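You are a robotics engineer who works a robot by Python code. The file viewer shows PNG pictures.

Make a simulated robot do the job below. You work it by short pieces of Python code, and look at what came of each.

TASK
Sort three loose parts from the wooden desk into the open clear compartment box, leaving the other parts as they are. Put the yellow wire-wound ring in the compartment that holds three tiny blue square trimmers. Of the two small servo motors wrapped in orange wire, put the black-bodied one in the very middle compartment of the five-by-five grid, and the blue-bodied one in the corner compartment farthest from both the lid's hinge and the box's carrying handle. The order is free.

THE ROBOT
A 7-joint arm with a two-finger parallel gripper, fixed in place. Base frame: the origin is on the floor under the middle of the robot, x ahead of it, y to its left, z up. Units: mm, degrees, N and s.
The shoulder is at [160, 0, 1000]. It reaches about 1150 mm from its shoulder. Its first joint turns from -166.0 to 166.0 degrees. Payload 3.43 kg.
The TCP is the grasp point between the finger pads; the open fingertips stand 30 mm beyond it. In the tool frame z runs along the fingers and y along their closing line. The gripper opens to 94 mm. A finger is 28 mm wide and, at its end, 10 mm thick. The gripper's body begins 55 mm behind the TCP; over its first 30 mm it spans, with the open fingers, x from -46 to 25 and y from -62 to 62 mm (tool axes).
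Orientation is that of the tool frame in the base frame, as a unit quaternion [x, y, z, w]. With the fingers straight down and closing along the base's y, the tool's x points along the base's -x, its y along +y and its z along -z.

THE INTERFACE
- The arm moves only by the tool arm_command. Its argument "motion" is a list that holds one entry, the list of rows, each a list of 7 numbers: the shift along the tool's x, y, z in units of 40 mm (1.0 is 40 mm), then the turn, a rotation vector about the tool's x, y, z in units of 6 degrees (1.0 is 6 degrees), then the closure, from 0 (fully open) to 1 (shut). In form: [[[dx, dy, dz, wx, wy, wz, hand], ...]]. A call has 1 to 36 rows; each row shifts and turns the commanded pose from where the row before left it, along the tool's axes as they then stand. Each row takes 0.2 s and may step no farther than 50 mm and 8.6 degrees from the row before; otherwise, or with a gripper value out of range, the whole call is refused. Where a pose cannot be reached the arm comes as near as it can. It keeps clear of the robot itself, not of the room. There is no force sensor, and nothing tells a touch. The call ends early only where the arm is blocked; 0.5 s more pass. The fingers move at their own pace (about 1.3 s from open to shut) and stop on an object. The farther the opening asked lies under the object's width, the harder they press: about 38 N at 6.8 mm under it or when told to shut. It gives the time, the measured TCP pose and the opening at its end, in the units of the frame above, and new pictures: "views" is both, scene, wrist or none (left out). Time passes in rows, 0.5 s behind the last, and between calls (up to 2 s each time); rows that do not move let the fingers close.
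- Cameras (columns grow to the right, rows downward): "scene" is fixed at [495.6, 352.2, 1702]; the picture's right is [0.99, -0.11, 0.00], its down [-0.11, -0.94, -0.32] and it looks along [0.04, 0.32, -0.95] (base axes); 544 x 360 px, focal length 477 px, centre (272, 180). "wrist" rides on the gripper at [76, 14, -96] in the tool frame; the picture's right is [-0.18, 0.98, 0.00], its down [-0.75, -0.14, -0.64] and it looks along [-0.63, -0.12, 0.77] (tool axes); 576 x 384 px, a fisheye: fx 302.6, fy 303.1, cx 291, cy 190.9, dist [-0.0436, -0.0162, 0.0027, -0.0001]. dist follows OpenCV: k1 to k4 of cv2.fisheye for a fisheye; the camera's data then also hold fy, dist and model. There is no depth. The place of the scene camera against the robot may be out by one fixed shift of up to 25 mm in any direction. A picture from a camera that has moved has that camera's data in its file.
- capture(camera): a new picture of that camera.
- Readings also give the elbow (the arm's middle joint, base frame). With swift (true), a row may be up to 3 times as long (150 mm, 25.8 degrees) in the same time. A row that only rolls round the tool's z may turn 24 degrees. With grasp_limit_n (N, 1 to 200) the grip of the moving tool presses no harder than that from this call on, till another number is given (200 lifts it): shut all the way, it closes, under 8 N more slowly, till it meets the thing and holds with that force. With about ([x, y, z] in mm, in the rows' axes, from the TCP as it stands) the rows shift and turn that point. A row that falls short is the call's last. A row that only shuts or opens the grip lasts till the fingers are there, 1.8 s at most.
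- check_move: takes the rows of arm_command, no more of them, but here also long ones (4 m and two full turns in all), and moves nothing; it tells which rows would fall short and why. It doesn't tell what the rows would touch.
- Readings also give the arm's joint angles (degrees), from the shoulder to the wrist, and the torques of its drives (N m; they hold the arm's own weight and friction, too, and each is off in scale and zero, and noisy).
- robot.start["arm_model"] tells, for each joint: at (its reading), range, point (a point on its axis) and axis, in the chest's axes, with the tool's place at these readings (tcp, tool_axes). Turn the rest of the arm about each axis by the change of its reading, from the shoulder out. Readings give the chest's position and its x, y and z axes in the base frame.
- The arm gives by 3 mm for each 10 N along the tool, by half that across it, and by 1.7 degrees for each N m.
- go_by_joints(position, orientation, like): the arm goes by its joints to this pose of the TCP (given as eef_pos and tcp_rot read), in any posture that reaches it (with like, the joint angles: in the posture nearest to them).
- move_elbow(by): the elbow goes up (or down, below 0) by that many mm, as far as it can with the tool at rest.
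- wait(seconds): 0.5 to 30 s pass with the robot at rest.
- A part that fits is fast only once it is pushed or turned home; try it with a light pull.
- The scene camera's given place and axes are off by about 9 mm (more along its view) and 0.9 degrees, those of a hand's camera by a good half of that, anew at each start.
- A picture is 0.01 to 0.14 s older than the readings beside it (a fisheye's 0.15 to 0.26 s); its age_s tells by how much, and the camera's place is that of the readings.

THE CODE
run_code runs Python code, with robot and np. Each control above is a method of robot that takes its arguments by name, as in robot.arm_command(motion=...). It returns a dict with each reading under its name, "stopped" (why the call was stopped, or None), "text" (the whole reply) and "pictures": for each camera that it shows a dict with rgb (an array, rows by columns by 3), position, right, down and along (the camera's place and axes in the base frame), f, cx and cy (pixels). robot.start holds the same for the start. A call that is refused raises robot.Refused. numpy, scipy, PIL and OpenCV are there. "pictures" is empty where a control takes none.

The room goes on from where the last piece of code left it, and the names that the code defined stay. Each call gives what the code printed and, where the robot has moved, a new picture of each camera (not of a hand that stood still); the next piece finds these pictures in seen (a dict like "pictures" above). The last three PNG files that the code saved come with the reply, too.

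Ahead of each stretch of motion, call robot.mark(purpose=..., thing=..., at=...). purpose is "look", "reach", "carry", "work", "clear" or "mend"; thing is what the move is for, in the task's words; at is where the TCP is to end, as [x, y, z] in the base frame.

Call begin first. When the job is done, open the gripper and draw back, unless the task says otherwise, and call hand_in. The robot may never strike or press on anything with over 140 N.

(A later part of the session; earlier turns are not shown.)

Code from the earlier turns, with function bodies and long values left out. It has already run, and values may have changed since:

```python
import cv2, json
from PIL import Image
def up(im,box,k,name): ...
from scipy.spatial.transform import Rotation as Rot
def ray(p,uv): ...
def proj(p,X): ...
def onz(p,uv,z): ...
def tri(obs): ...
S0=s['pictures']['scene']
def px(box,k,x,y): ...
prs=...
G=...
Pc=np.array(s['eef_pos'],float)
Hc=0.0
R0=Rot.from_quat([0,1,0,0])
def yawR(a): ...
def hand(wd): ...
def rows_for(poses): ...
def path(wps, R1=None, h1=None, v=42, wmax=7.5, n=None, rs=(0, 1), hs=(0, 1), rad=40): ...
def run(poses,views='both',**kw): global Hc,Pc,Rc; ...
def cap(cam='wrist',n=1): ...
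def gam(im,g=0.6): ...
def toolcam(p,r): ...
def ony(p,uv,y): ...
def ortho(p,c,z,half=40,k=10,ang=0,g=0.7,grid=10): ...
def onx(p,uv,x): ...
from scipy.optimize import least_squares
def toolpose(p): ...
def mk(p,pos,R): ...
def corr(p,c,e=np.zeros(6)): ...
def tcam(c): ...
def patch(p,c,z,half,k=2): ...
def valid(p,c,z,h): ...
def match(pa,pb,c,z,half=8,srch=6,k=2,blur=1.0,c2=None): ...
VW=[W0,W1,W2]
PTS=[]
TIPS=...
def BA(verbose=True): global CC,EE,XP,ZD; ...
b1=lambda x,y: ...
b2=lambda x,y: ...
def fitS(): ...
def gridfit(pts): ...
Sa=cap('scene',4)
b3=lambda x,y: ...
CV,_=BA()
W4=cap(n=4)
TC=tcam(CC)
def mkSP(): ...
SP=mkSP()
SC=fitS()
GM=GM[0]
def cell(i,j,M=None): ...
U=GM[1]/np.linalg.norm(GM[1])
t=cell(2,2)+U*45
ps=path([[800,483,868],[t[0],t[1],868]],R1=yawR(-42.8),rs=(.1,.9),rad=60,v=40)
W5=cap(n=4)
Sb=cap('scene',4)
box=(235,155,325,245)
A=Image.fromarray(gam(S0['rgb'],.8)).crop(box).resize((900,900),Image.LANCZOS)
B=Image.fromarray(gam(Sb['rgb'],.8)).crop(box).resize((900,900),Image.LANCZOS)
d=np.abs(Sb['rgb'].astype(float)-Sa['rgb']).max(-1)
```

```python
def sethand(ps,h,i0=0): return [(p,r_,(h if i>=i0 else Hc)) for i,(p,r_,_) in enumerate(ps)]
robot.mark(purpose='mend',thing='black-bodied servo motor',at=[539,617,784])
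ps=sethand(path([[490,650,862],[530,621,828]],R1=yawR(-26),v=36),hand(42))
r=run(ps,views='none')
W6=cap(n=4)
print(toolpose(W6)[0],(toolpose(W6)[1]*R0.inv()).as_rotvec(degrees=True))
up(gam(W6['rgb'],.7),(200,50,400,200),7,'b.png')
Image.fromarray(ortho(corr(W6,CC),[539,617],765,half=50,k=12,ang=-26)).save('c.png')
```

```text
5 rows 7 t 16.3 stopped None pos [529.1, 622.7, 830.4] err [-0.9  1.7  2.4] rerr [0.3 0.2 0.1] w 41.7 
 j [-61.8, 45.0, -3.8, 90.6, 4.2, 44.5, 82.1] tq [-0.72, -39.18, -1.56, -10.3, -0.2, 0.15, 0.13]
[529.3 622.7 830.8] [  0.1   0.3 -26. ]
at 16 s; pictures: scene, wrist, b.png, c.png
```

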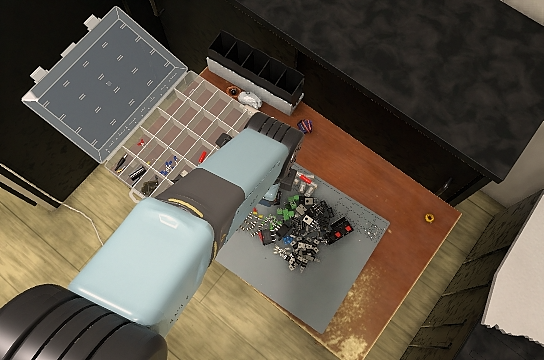

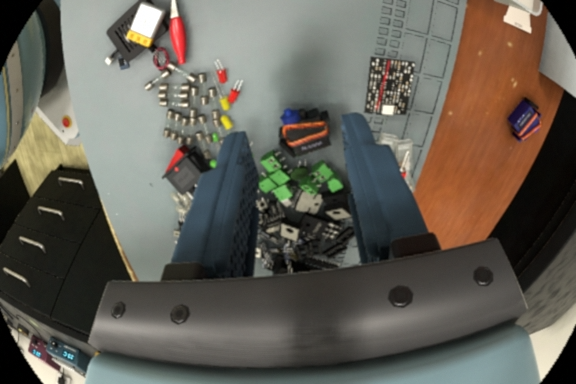

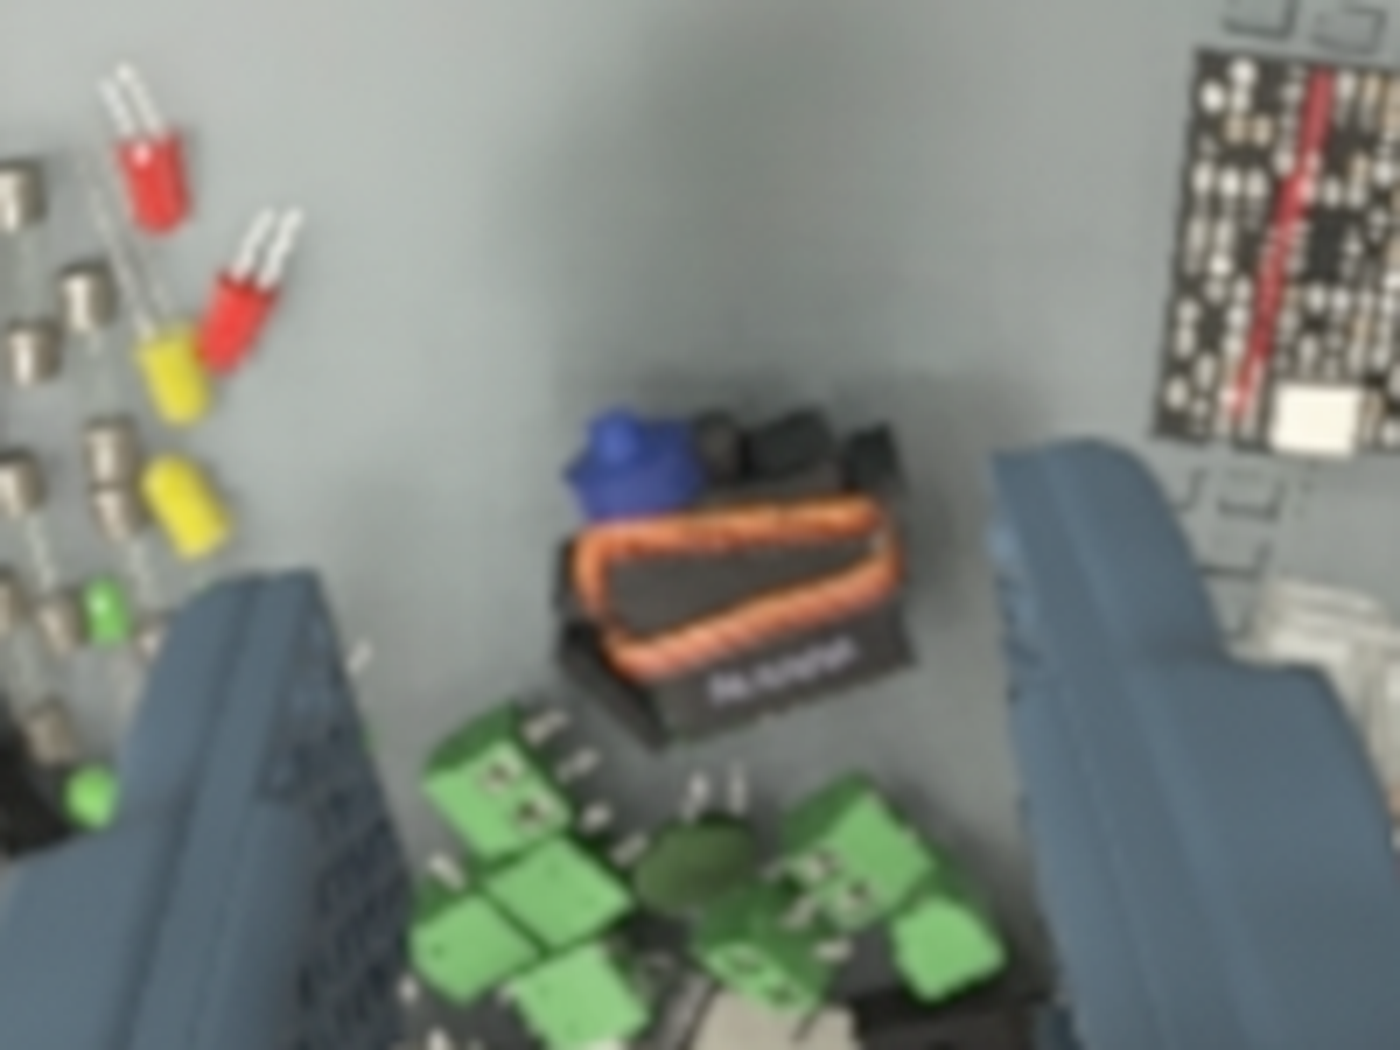

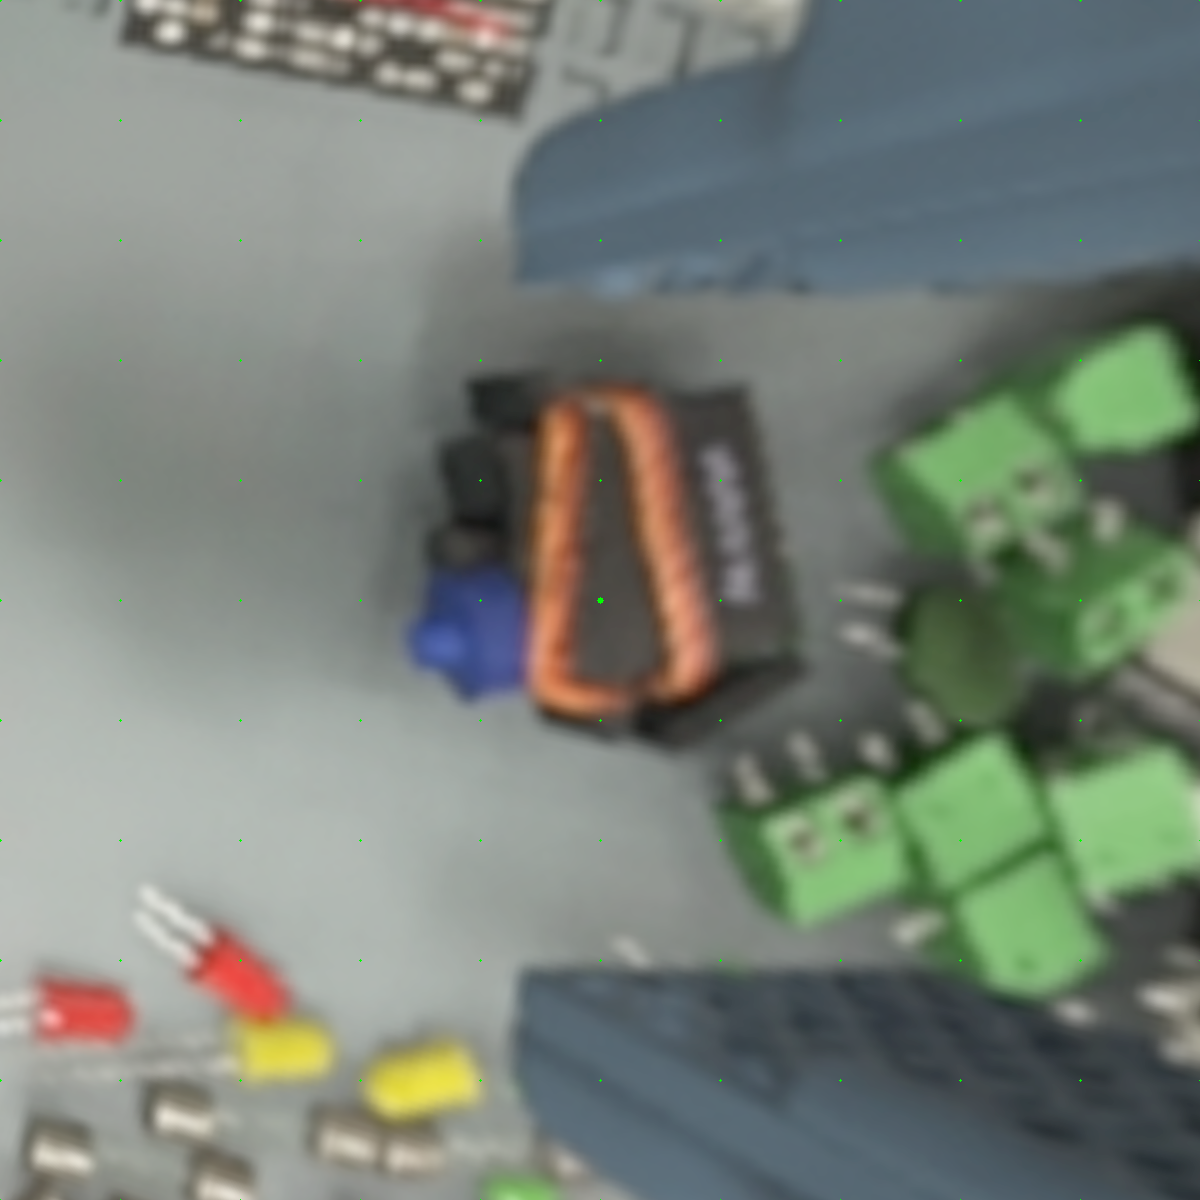

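```python
from scipy.sparse import lil_matrix
VW+= [W4,W5,W6]
CV=[corr(VW[i],CC,EE[i] if i<len(EE) else np.zeros(6)) for i in range(len(VW))]
o=[ortho(CV[i],[560,690],751,half=130,k=3.2,grid=20,g=.8) for i in (5,6)]
Image.fromarray(np.hstack(o)).save('a.png')
o=[ortho(CV[i],[760,500],751,half=130,k=3.2,grid=20,g=.8) for i in (3,4)]
Image.fromarray(np.hstack(o)).save('b.png')
```

```text
at 16 s; pictures: a.png, b.png
```

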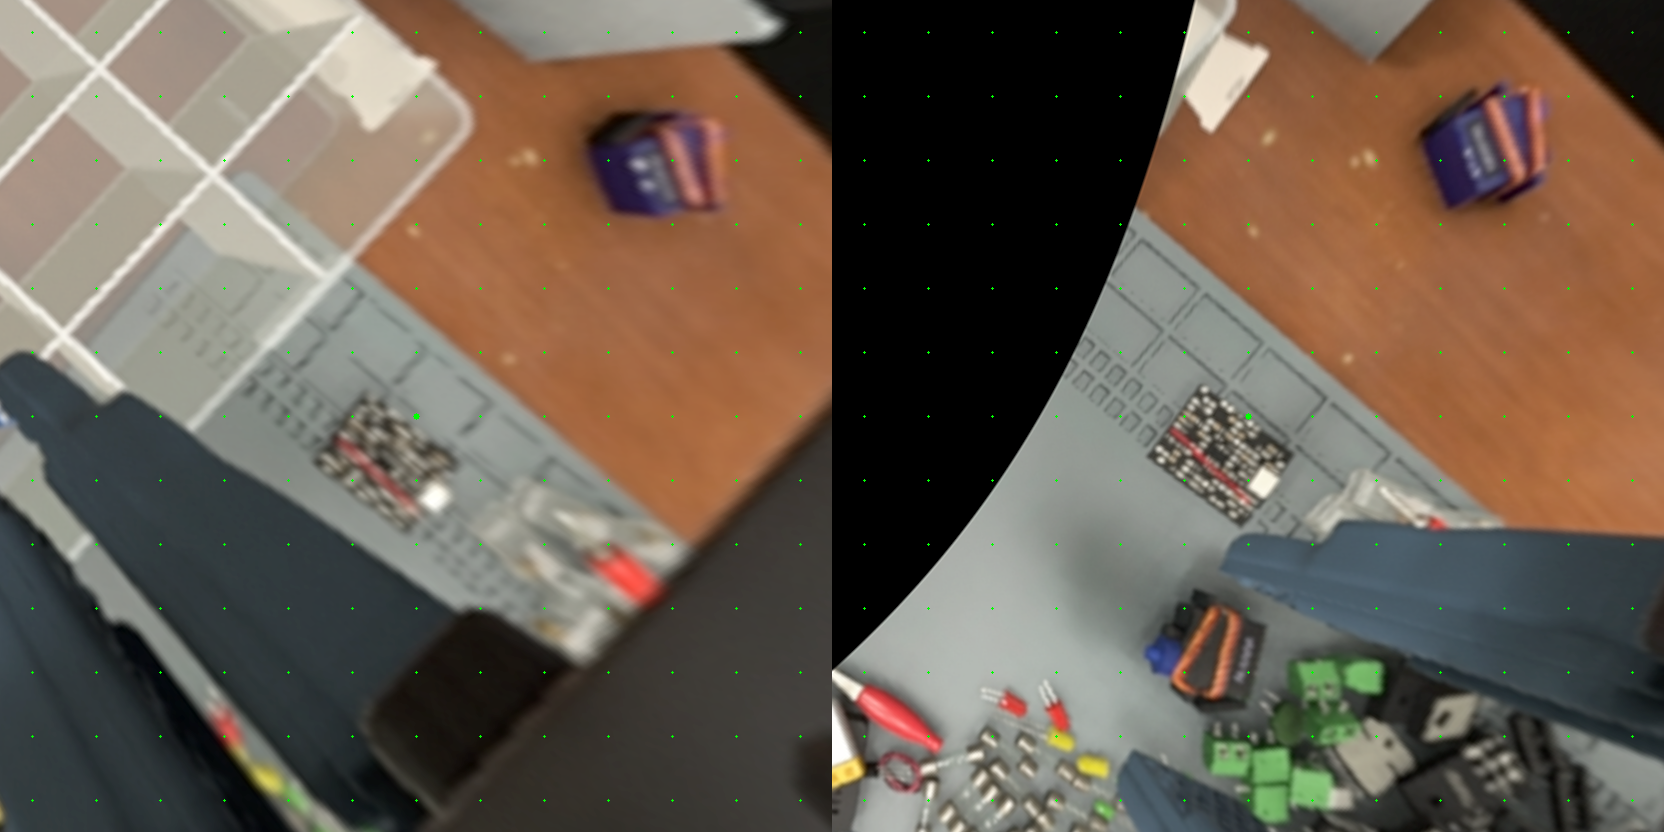

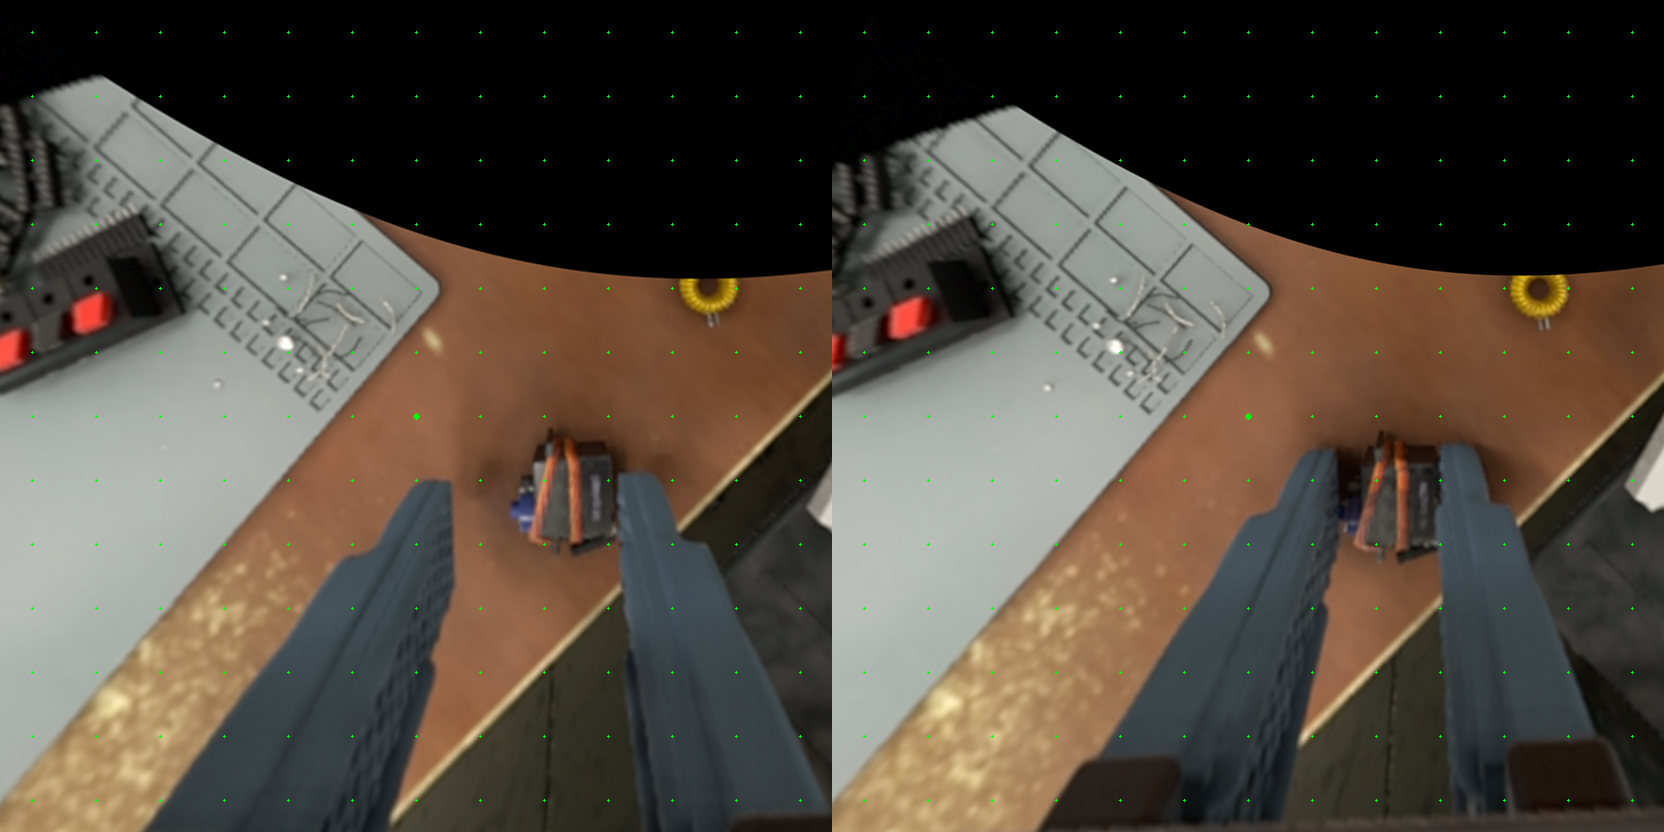

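```python
def addpts(ref,seeds,z,views,kind='desk',half=7,thr=.85,blur=.7):
    for X in seeds:
        X=np.array([X[0],X[1],z],float);ob=[(ref,proj(CV[ref],X)[0])];out=[]
        for i in views:
            m=match(CV[ref],CV[i],X,z,half=half,srch=5,blur=blur)
            if m: out.append((i,round(m[1],2),m[2]))
            if m and m[1]>thr: ob.append((i,m[0]))
        print(X,out)
        if len(ob)>1: PTS.append((kind,ob))
o2w=lambda x,y:(560+(x-832-416)/3.2,690+(416-y)/3.2)
addpts(6,[o2w(1365,160),o2w(1252,232),o2w(1348,358),o2w(1400,265)],751,[5,0])
addpts(6,[o2w(1200,392),o2w(1152,455),o2w(1290,455),o2w(1240,520)],754,[5,0],kind='free',half=6,blur=1)
for (kind,ob),X in zip(PTS,XP):
    if kind=='desk' and any(i==3 for i,_ in ob):
        m=match(CV[3],CV[4],X,ZD,half=7,srch=4,blur=.5)
        if m and m[1]>.9: ob.append((4,m[0]))
# rim crossings in W5
def crossings(p,M,z,ang=-42.8,ij=None):
    out={}
    for i,j in ij or [(i,j) for i in range(1,5) for j in range(1,5)]:
        c=M[0]+(i-2.5)*M[1]+(j-2.5)*M[2]
        if not valid(p,c,z,6): continue
        o=ortho(p,c,z,half=8,k=5,ang=ang,grid=0,g=1).astype(float).min(-1)
        pu=np.median(o,0);pv=np.median(o,1);res=[]
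        for pr in (pu,pv):
            a=cv2.GaussianBlur(pr.reshape(-1,1),(1,0),0.01,sigmaY=2).ravel();k=int(np.argmax(a[10:-10]))+10
            con=a[k]-max(a[k-9],a[k+9]);seg=np.clip(a[k-8:k+9]-max(a[k-9],a[k+9]),0,None)
            res.append(((seg@np.arange(k-8,k+9)/max(seg.sum(),1e-6)+.5)/5-8,con,a[k]))
        if min(res[0][1],res[1][1])<25 or min(res[0][2],res[1][2])<170: continue
        ca,sa=np.cos(np.radians(ang)),np.sin(np.radians(ang));du,dv=res[0][0],-res[1][0]
        out[(i,j)]=np.array([c[0]+du*ca-dv*sa,c[1]+du*sa+dv*ca,z])
    return out
def BA(verbose=True):
    global CC,EE,ZD,XP,ZR
    nv=len(VW);X0=[]
    for kind,ob in PTS:
        X0.append(onz(VW[ob[0][0]],ob[0][1],750) if kind=='desk' else (onz(VW[ob[0][0]],ob[0][1],790) if kind=='rim' else tri([(VW[i],uv) for i,uv in ob])[0]))
    x0=np.r_[CC,750,790,np.zeros(6*nv),np.array(X0).ravel()]
    idx=[[(n,uv) for n,(k,ob) in enumerate(PTS) for i,uv in ob if i==v] for v in range(nv)]
    I=[np.array([a for a,b in l],int) for l in idx];UV=[np.array([b for a,b in l]).reshape(-1,2) for l in idx]
    dk=np.array([k=='desk' for k,_ in PTS]);rk=np.array([k=='rim' for k,_ in PTS])
    def f(x):
        c=x[:6];e=x[8:8+6*nv].reshape(nv,6);X=x[8+6*nv:].reshape(-1,3)
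        res=[c[:3]/3.5,c[3:]/.35,(e[:,:3]/.7).ravel(),(e[:,3:]/.12).ravel(),[(x[7]-x[6]-40)/30],(X[dk,2]-x[6])/.2,(X[rk,2]-x[7])/.3]
        for v in range(nv):
            if len(I[v]): res.append(((proj(corr(VW[v],c,e[v]),X[I[v]])-UV[v])/.4).ravel())
        T=tcam(c)
        for a,b,d in TIPS[:2]:
            A,B,D=onz(T,a,30),onz(T,b,30),onz(T,d,30)
            res.append(np.array([(A[0]+B[0])/2/.7,(A[0]-B[0]-27.5)/1.,(A[1]+D[1])/2/.3,(A[0]-D[0])/.5]))
        return np.concatenate(res)
    so=least_squares(f,x0,loss='soft_l1',x_scale='jac',max_nfev=25)
    x=so.x;CC=x[:6];ZD=x[6];ZR=x[7];EE=x[8:8+6*nv].reshape(nv,6);XP=x[8+6*nv:].reshape(-1,3)
    sd=np.sqrt(np.diag(np.linalg.inv(so.jac.T@so.jac)))
    with np.printoptions(precision=2): print('cam',CC,'sd',sd[:6],'desk',round(ZD,1),round(sd[6],1),'rim',round(x[7],1),round(sd[7],1),'rms',np.sqrt(np.mean(so.fun**2)).round(2));print(EE) if verbose else 0
    return [corr(VW[i],CC,EE[i]) for i in range(nv)]
CV=BA();TC=tcam(CC)
print(XP[-5:])
X5=crossings(CV[5],GM,790);print(X5,gridfit(X5))
Image.fromarray(ortho(CV[6],[539,617],764.5,half=40,k=14,ang=-26)).save('c.png')
```

```text
[596.6 770.  751. ] [(5, 0.97, array([-2.5,  0.4], dtype=float32)), (0, 0.82, array([-4.2, -0.5], dtype=float32))]
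[561.2 747.5 751. ] [(5, 0.52, array([-1.2, -1.1], dtype=float32)), (0, 0.85, array([-3.4, -0.1], dtype=float32))]
[591.2 708.1 751. ] [(5, 0.94, array([-2.1, -0.2], dtype=float32)), (0, 0.53, array([-2.,  1.], dtype=float32))]
[607.5 737.2 751. ] [(5, 0.95, array([-2.1, -0.1], dtype=float32)), (0, 0.8, array([-2.7, -0.7], dtype=float32))]
[545.  697.5 754. ] [(5, 0.78, array([-2.1, -0.7], dtype=float32)), (0, 0.66, array([-3.6, -0.2], dtype=float32))]
[530.  677.8 754. ] [(5, 0.89, array([-1.9, -0.5], dtype=float32)), (0, 0.84, array([ 1.2, -4. ], dtype=float32))]
[573.1 677.8 754. ] [(5, 0.94, array([-1.8, -1. ], dtype=float32)), (0, 0.93, array([-4. , -1.2], dtype=float32))]
[557.5 657.5 754. ] [(0, 0.4, array([-3.9, -0.3], dtype=float32))]
cam [-3.1  -3.4   5.09  0.04  0.04  0.03] sd [0.9  0.41 1.54 0.13 0.15 0.13] desk 750.4 1.4 rim 790.4 30.0 rms 0.41
[[-0.01  0.42 -0.05  0.03  0.03  0.01]
 [ 0.81 -0.65  0.1   0.   -0.06 -0.03]
 [ 0.35  0.49 -0.35 -0.01 -0.01 -0.02]
 [-0.58 -0.74  0.4   0.01 -0.01 -0.02]
 [ 0.3   0.28  0.28 -0.02  0.02  0.01]
 [ 0.08  0.12 -0.12  0.01  0.01  0.01]
 [-2.16 -0.26 -0.23 -0.01  0.03  0.03]]
[[559.4 747.5 750.4]
 [589.4 707.9 750.4]
 [605.7 737.  750.4]
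 [527.7 677.5 754.3]
 [570.2 677.4 754.8]]
{(2, 1): array([298. , 699.4, 790. ]), (3, 1): array([327. , 672.2, 790. ]), (3, 2): array([365. , 713.2, 790. ]), (3, 3): array([402.9, 753.9, 790. ]), (3, 4): array([441.1, 794.6, 790. ]), (4, 1): array([355.7, 645.4, 790. ]), (4, 3): array([431.8, 726.9, 790. ]), (4, 4): array([469.9, 767.7, 790. ])} (array([[369.6, 747. ],
       [ 28.8, -27. ],
       [ 38. ,  40.8]]), np.float64(39.50114706750662), np.float64(55.77162279259739), np.float64(-43.146142383093775), np.float64(46.98444200445977), np.float64(0.16815979198202058))
at 16 s; pictures: c.png
```

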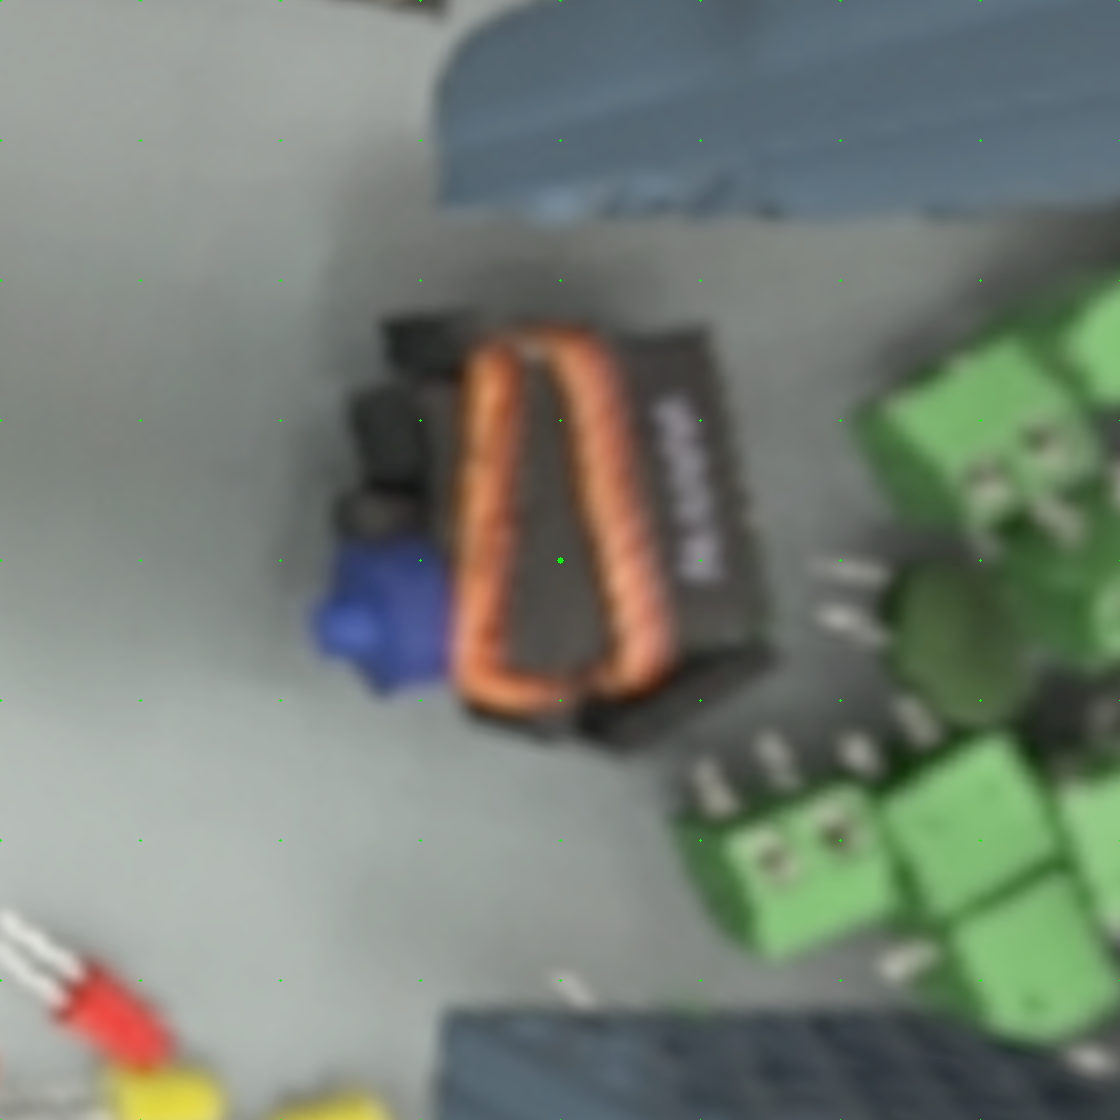

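```python
r=run(path([[538.7,619,795]],v=14),views='none')
W7=cap(n=4)
print(toolpose(W7)[0],(toolpose(W7)[1]*R0.inv()).as_rotvec(degrees=True))
C7=corr(W7,CC)
def toolortho(W,zt,half=35,k=14,g=.65,gap=None):
    # view of plane at tool z=zt, centred on the tool axis; right = tool -x, up = tool +y
    T=dict(TC);T['rgb']=W['rgb'];T=mk(T,R0.apply(TC['position']),R0*Rot.from_matrix(np.c_[TC['right'],TC['down'],TC['along']]))
    o=ortho(T,[0,0],-zt,half=half,k=k,g=g)
    if gap:
        for sg in (1,-1): cv2.rectangle(o,(int((half-14)*k),int((half-sg*gap/2)*k)),(int((half+14)*k),int((half-sg*(gap/2+10))*k)),(255,0,0),1)
    return o
zt=toolpose(W7)[0][2]
Image.fromarray(np.hstack([toolortho(W7,zt-764.5,gap=43.5,k=12),toolortho(W7,zt-753,gap=43.5,k=12)])).save('c.png')
```

```text
6 rows 4 t 17.4 stopped None pos [537.8, 619.4, 796.4] err [-0.9  0.4  1.4] rerr [ 0.1  0.1 -0.1] w 41.7 
 j [-61.1, 47.8, -3.7, 90.2, 4.4, 42.2, 81.4] tq [-0.63, -40.25, -1.39, -9.79, -0.19, -0.02, -0.03]
[538.  619.6 797.1] [  0.1   0.3 -25.9]
at 17 s; pictures: scene, wrist, c.png
```

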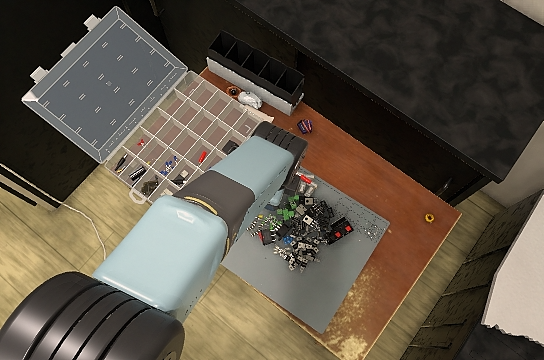

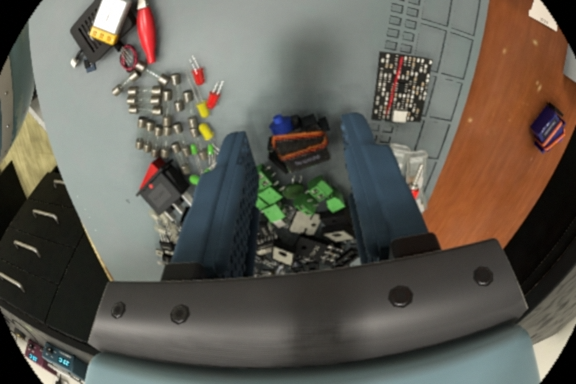

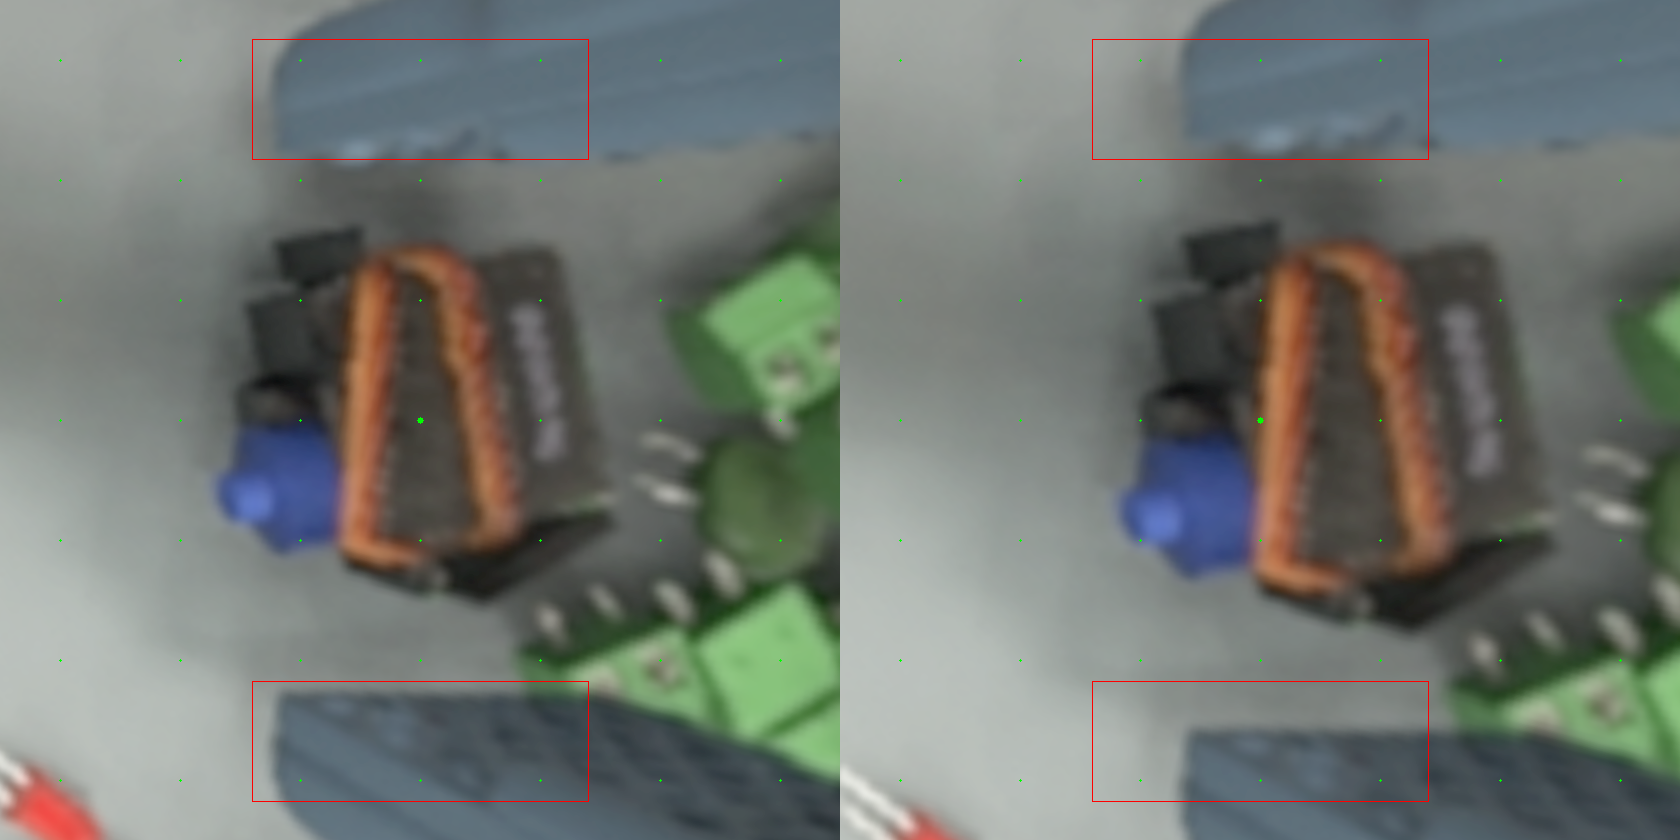

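```python
ps=path([[538.0,619.5,782.7]],v=7)
ps+= [ps[-1],(ps[-1][0],ps[-1][1],1.0)]
r=run(ps,views='none',grasp_limit_n=25)
W8=cap(n=4)
print(toolpose(W8)[0],(toolpose(W8)[1]*R0.inv()).as_rotvec(degrees=True))
up(gam(W8['rgb'],.55),(200,70,400,220),7,'b.png')
zt=toolpose(W8)[0][2]
Image.fromarray(np.hstack([toolortho(W8,zt-765,gap=r['width']+1.9,k=12,g=.55),toolortho(W8,zt-753,gap=r['width']+1.9,k=12,g=.55)])).save('c.png')
```

```text
7 rows 4 t 19.3 stopped None pos [536.0, 619.3, 784.6] err [-2.  -0.2  1.9] rerr [ 0.1 -0.  -0.1] w 32.1 
 j [-61.2, 48.7, -3.8, 90.3, 4.4, 41.0, 81.5] tq [-0.62, -39.41, -1.0, -10.35, -0.18, 0.08, 0.02]
[537.7 618.8 785.3] [  0.1   0.1 -25.9]
at 19 s; pictures: scene, wrist, b.png, c.png
```

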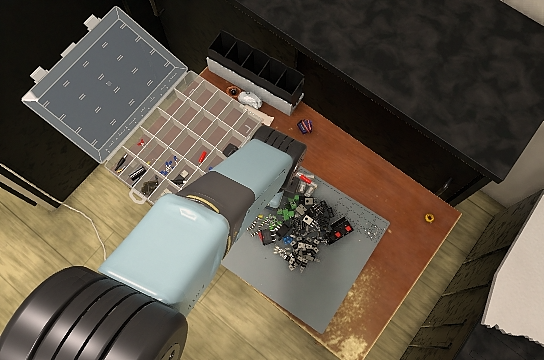

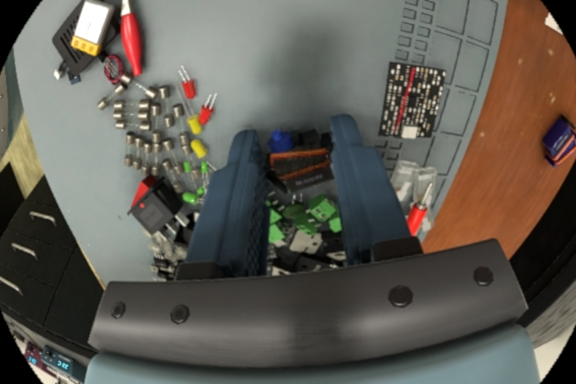

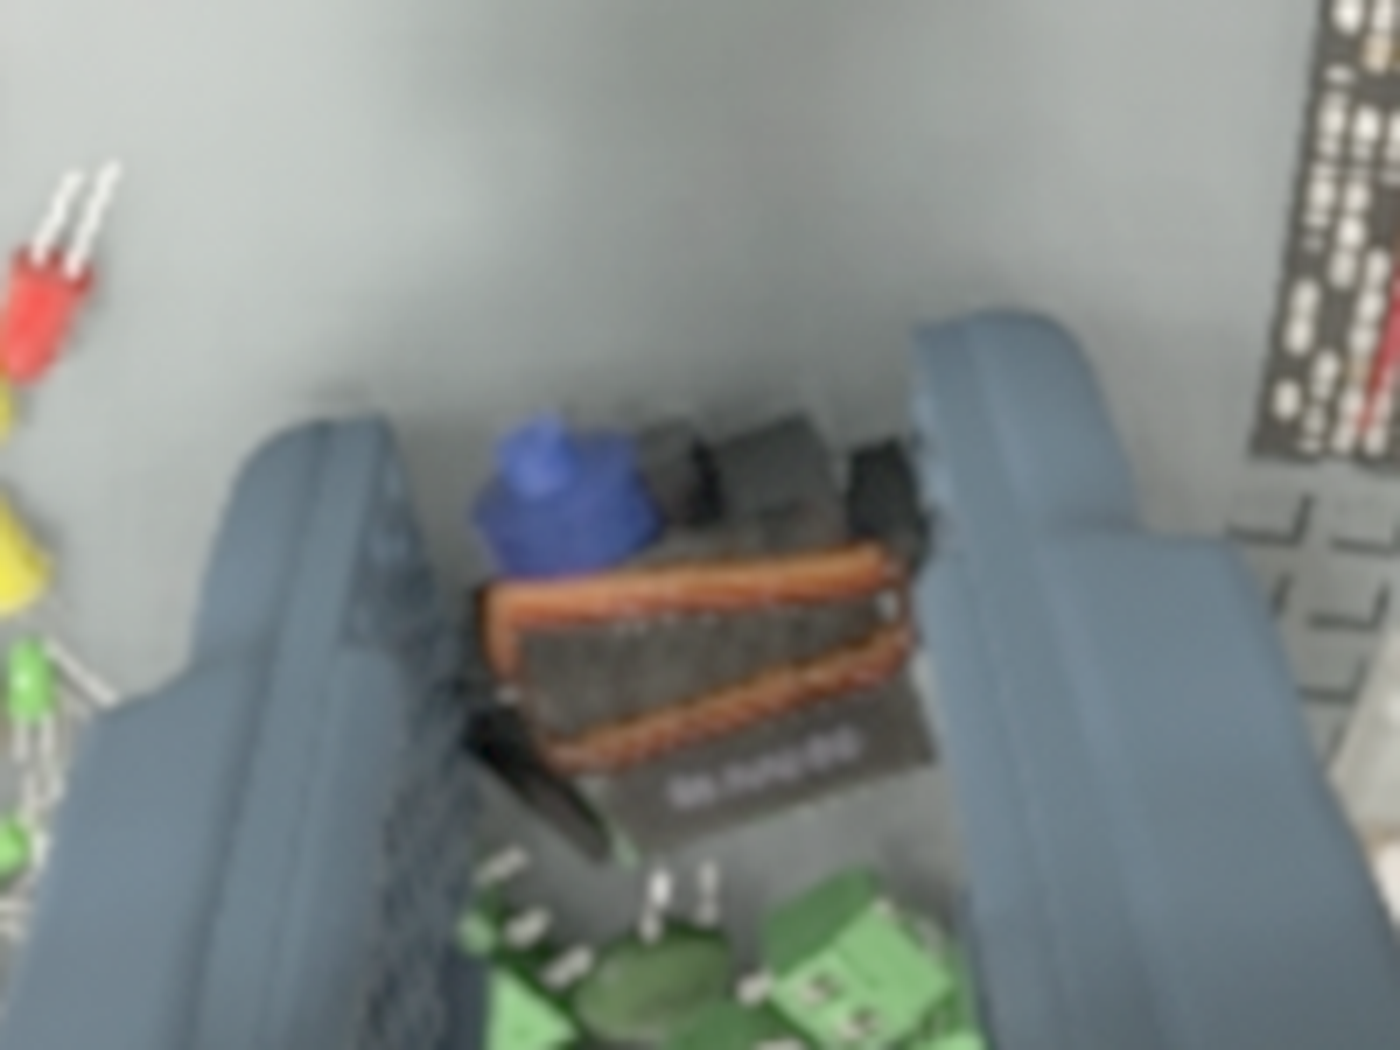

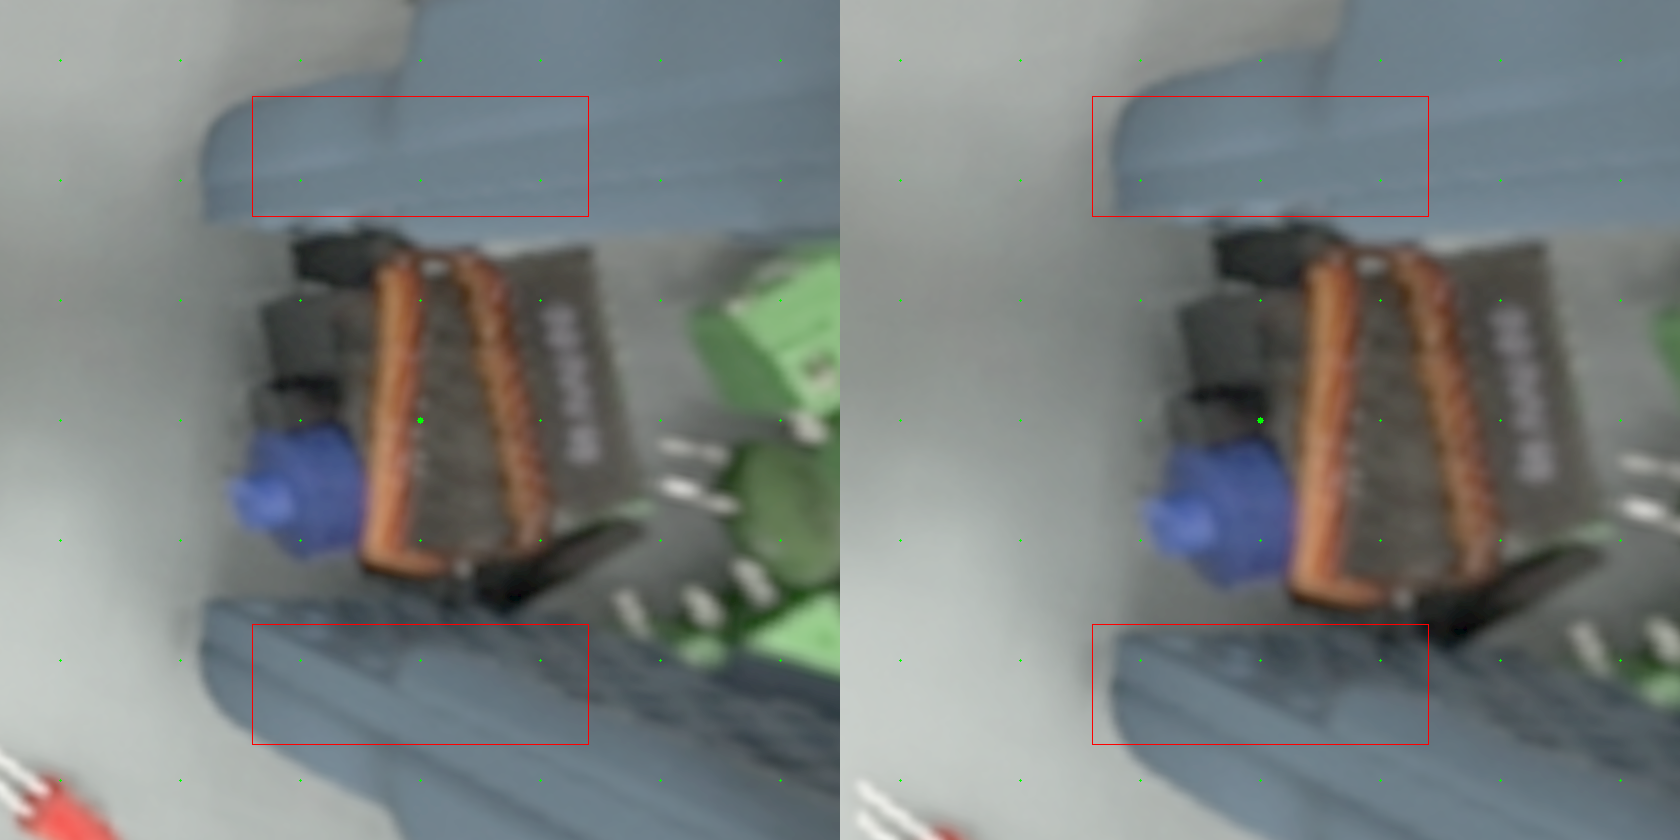

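```python
robot.mark(purpose='carry',thing='black-bodied servo motor',at=[371,745.5,821])
r=run(path([[537,620.3,812]],v=12),views='none')
W9=cap(n=4)
A=gam(W8['rgb'],.55)[100:210,240:360];B=gam(W9['rgb'],.55)[100:210,240:360]
Image.fromarray(np.hstack([A,B])).resize((1680,770),Image.LANCZOS).save('b.png')
```

```text
8 rows 4 t 20.5 stopped None pos [536.3, 619.3, 813.3] err [-0.7 -1.   1.3] rerr [0.1 0.1 0.1] w 32.1 
 j [-61.4, 46.5, -4.0, 90.2, 4.3, 43.4, 81.6] tq [-0.4, -39.63, -2.41, -9.89, -0.31, 0.07, 0.02]
at 21 s; pictures: scene, wrist, b.png
```

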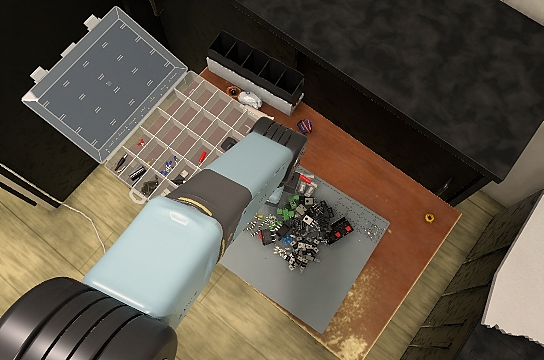

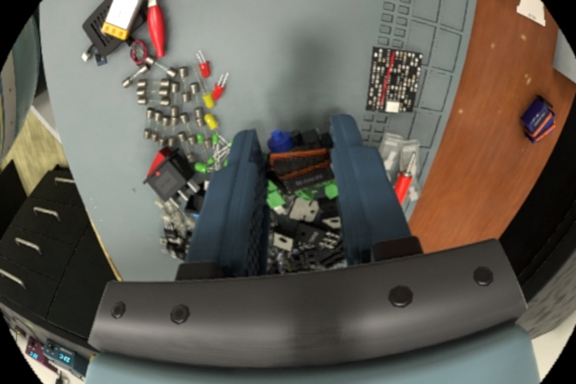

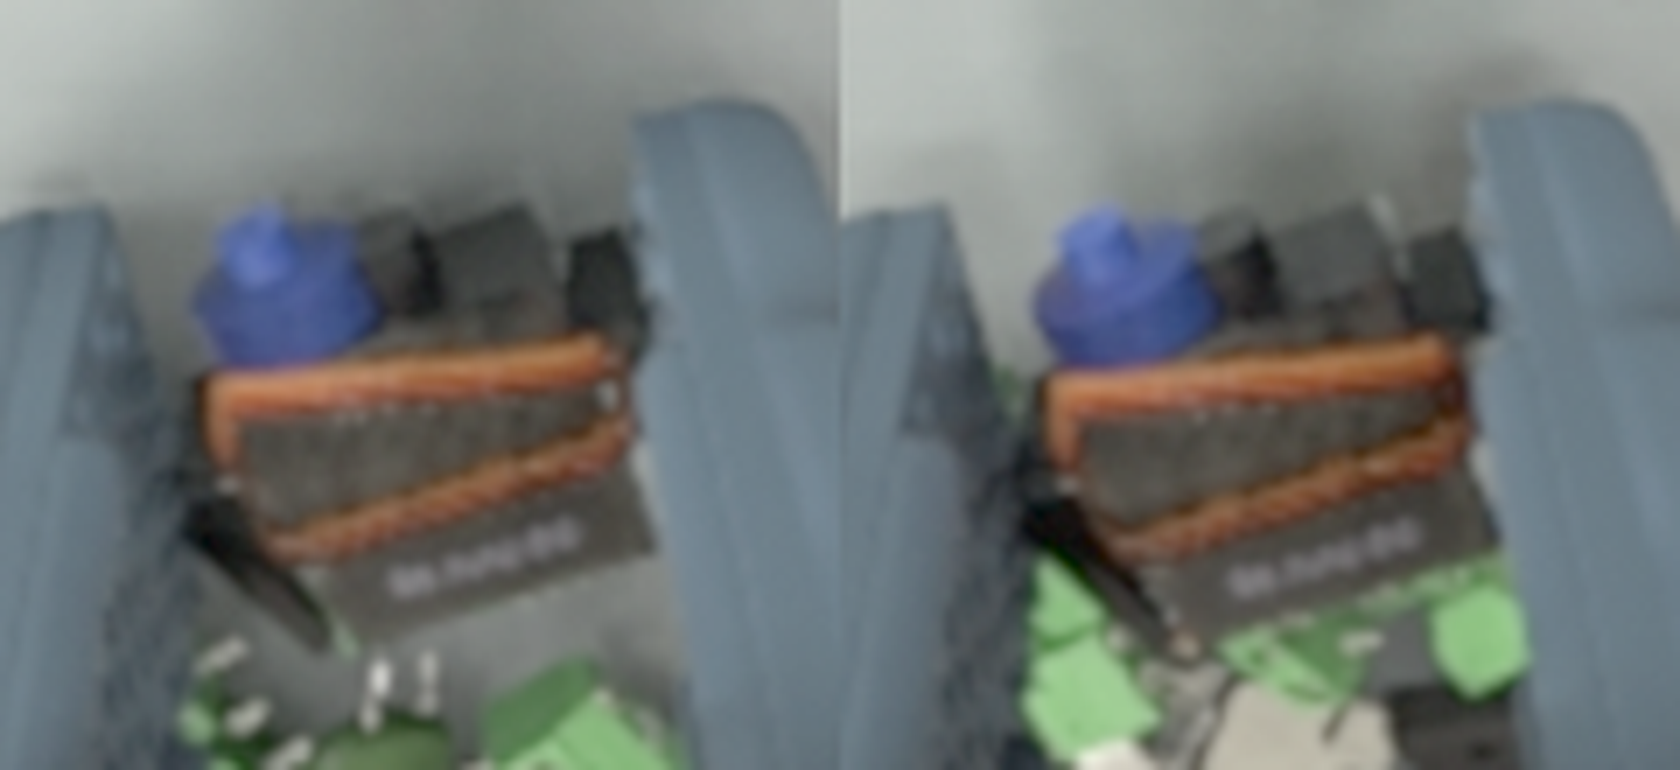

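```python
GM=gridfit(X5)[0];U=GM[1]/np.linalg.norm(GM[1]);Vv=GM[2]/np.linalg.norm(GM[2])
t=cell(2,2)-3*U;print(t)
r=run(path([[512,640,850],[t[0]+22,t[1]-17,850],[t[0],t[1],838]],R1=yawR(-43),v=28,rad=35),views='none')
W10=cap(n=4)
P,R=toolpose(W10);print(P,(R*R0.inv()).as_rotvec(degrees=True))
Image.fromarray(toolortho(W10,P[2]-790,half=70,k=9,gap=34,g=.8)).save('c.png')
X10=crossings(corr(W10,CC),GM,790,ang=-43);print(X10,gridfit(X10))
```

```text
[367.4 749.1]
9 rows 11 t 23.3 stopped None pos [366.5, 748.5, 840.8] err [-0.9 -0.6  2.8] rerr [ 0.   0.1 -0.1] w 32.1 
 j [-79.8, 49.8, -8.7, 79.5, 8.6, 51.4, 111.9] tq [-0.26, -42.06, -2.19, -10.76, -0.18, -0.01, -0.02]
[366.7 749.  840.2] [ -0.1   0.2 -42.9]
{(1, 1): array([269.2, 725.8, 790. ]), (1, 2): array([307.5, 766.8, 790. ]), (2, 1): array([298.1, 698.8, 790. ]), (2, 3): array([374.6, 780.6, 790. ]), (2, 4): array([413. , 821.5, 790. ]), (3, 4): array([441.9, 794.4, 790. ]), (4, 2): array([394.4, 685.5, 790. ]), (4, 4): array([470.9, 767.3, 790. ])} (array([[370. , 746.6],
       [ 29. , -27.1],
       [ 38.3,  40.9]]), np.float64(39.66339589136849), np.float64(56.01277662840667), np.float64(-43.063805742081264), np.float64(46.91223873424454), np.float64(0.0706618254517366))
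at 23 s; pictures: scene, wrist, c.png
```

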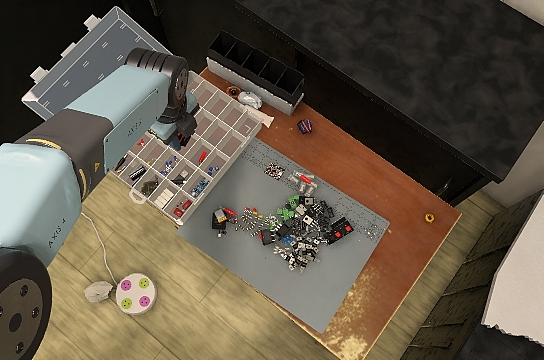

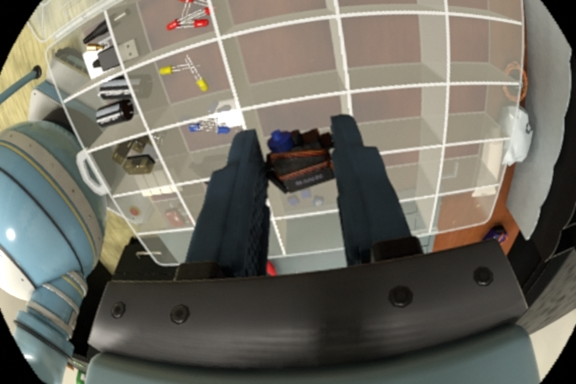

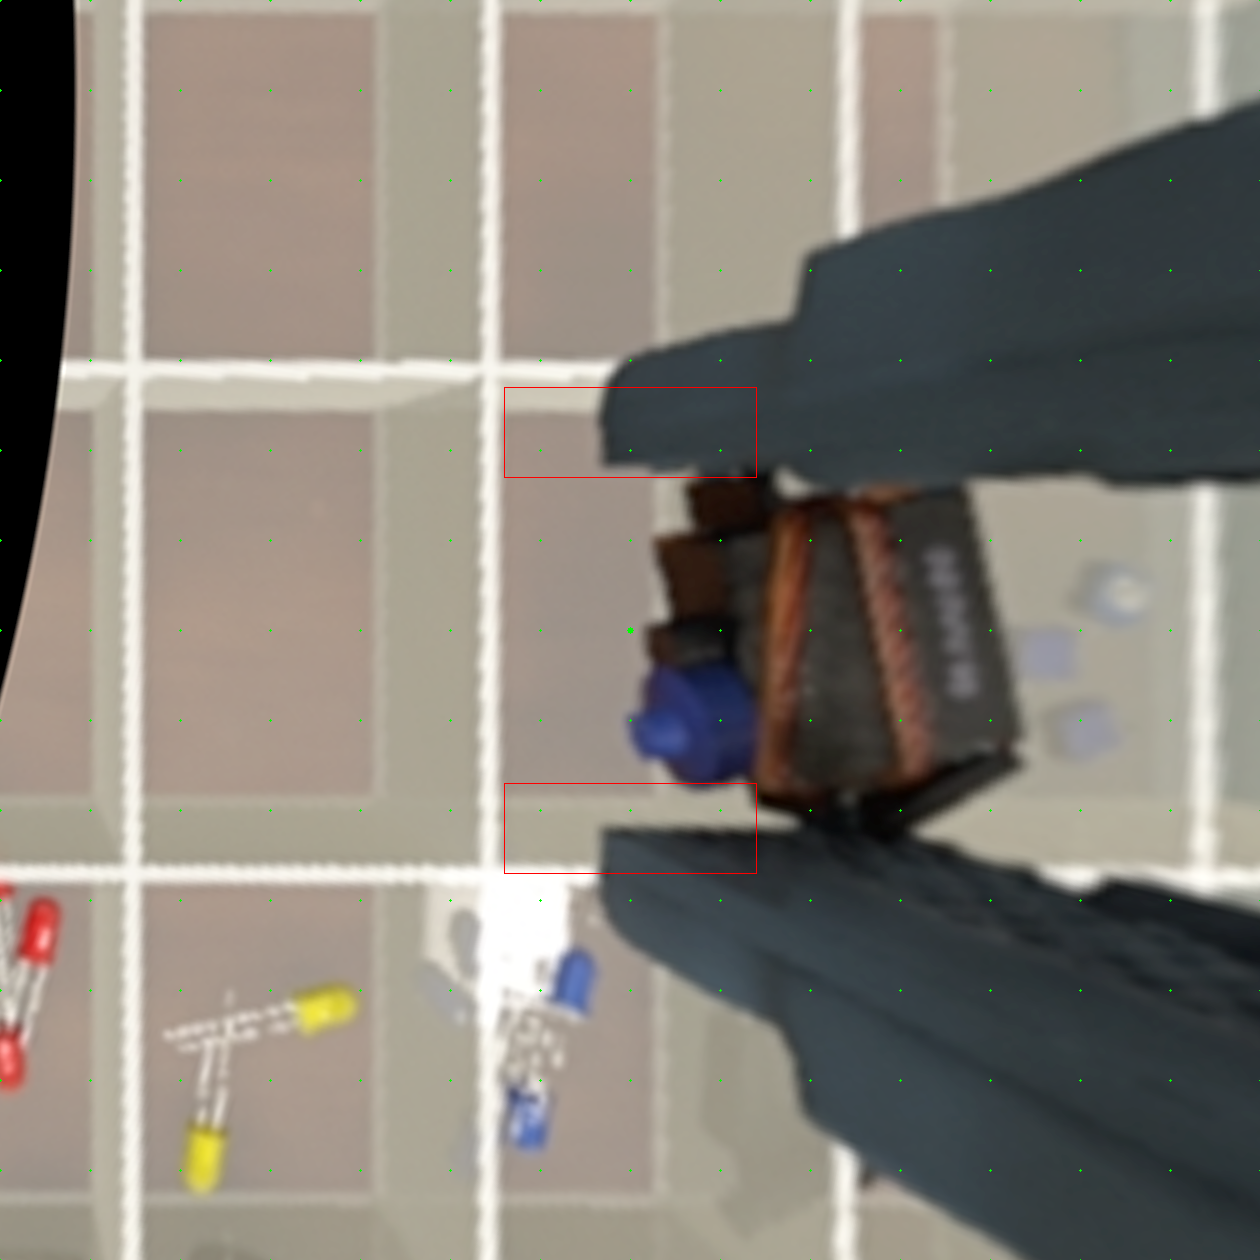

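```python
t=Pc[:2]+0.8*U+0.8*Vv
r=run(path([[t[0],t[1],820.5]],v=8),views='none')
W11=cap(n=4)
P,R=toolpose(W11);print(P,(R*R0.inv()).as_rotvec(degrees=True))
Image.fromarray(toolortho(W11,P[2]-791,half=50,k=12,gap=34,g=.8)).save('c.png')
X11=crossings(corr(W11,CC),GM,791,ang=-43);print(X11,gridfit(X11))
```

```text
10 rows 4 t 24.4 stopped None pos [367.5, 749.0, 823.2] err [-1.  -0.1  2.7] rerr [-0.1  0.1  0.2] w 32.1 
 j [-79.6, 50.9, -8.5, 79.6, 8.7, 50.1, 111.6] tq [0.0, -41.89, -2.24, -11.32, -0.16, 0.09, 0.02]
[368.3 748.5 823.2] [ -0.1   0.2 -43. ]
{(1, 1): array([270.1, 727.2, 791. ]), (1, 2): array([308. , 767.7, 791. ]), (2, 1): array([298.7, 700.3, 791. ]), (2, 2): array([337.1, 740.1, 791. ]), (2, 3): array([374.5, 781.3, 791. ]), (2, 4): array([412.4, 821.6, 791. ]), (3, 4): array([441. , 794.8, 791. ]), (4, 2): array([394.4, 686.8, 791. ]), (4, 4): array([469.6, 768. , 791. ])} (array([[370. , 747.5],
       [ 28.7, -26.9],
       [ 37.8,  40.5]]), np.float64(39.39270516366331), np.float64(55.39766258463132), np.float64(-43.12906165071883), np.float64(46.998845110901264), np.float64(0.589920867767546))
at 24 s; pictures: scene, wrist, c.png
```

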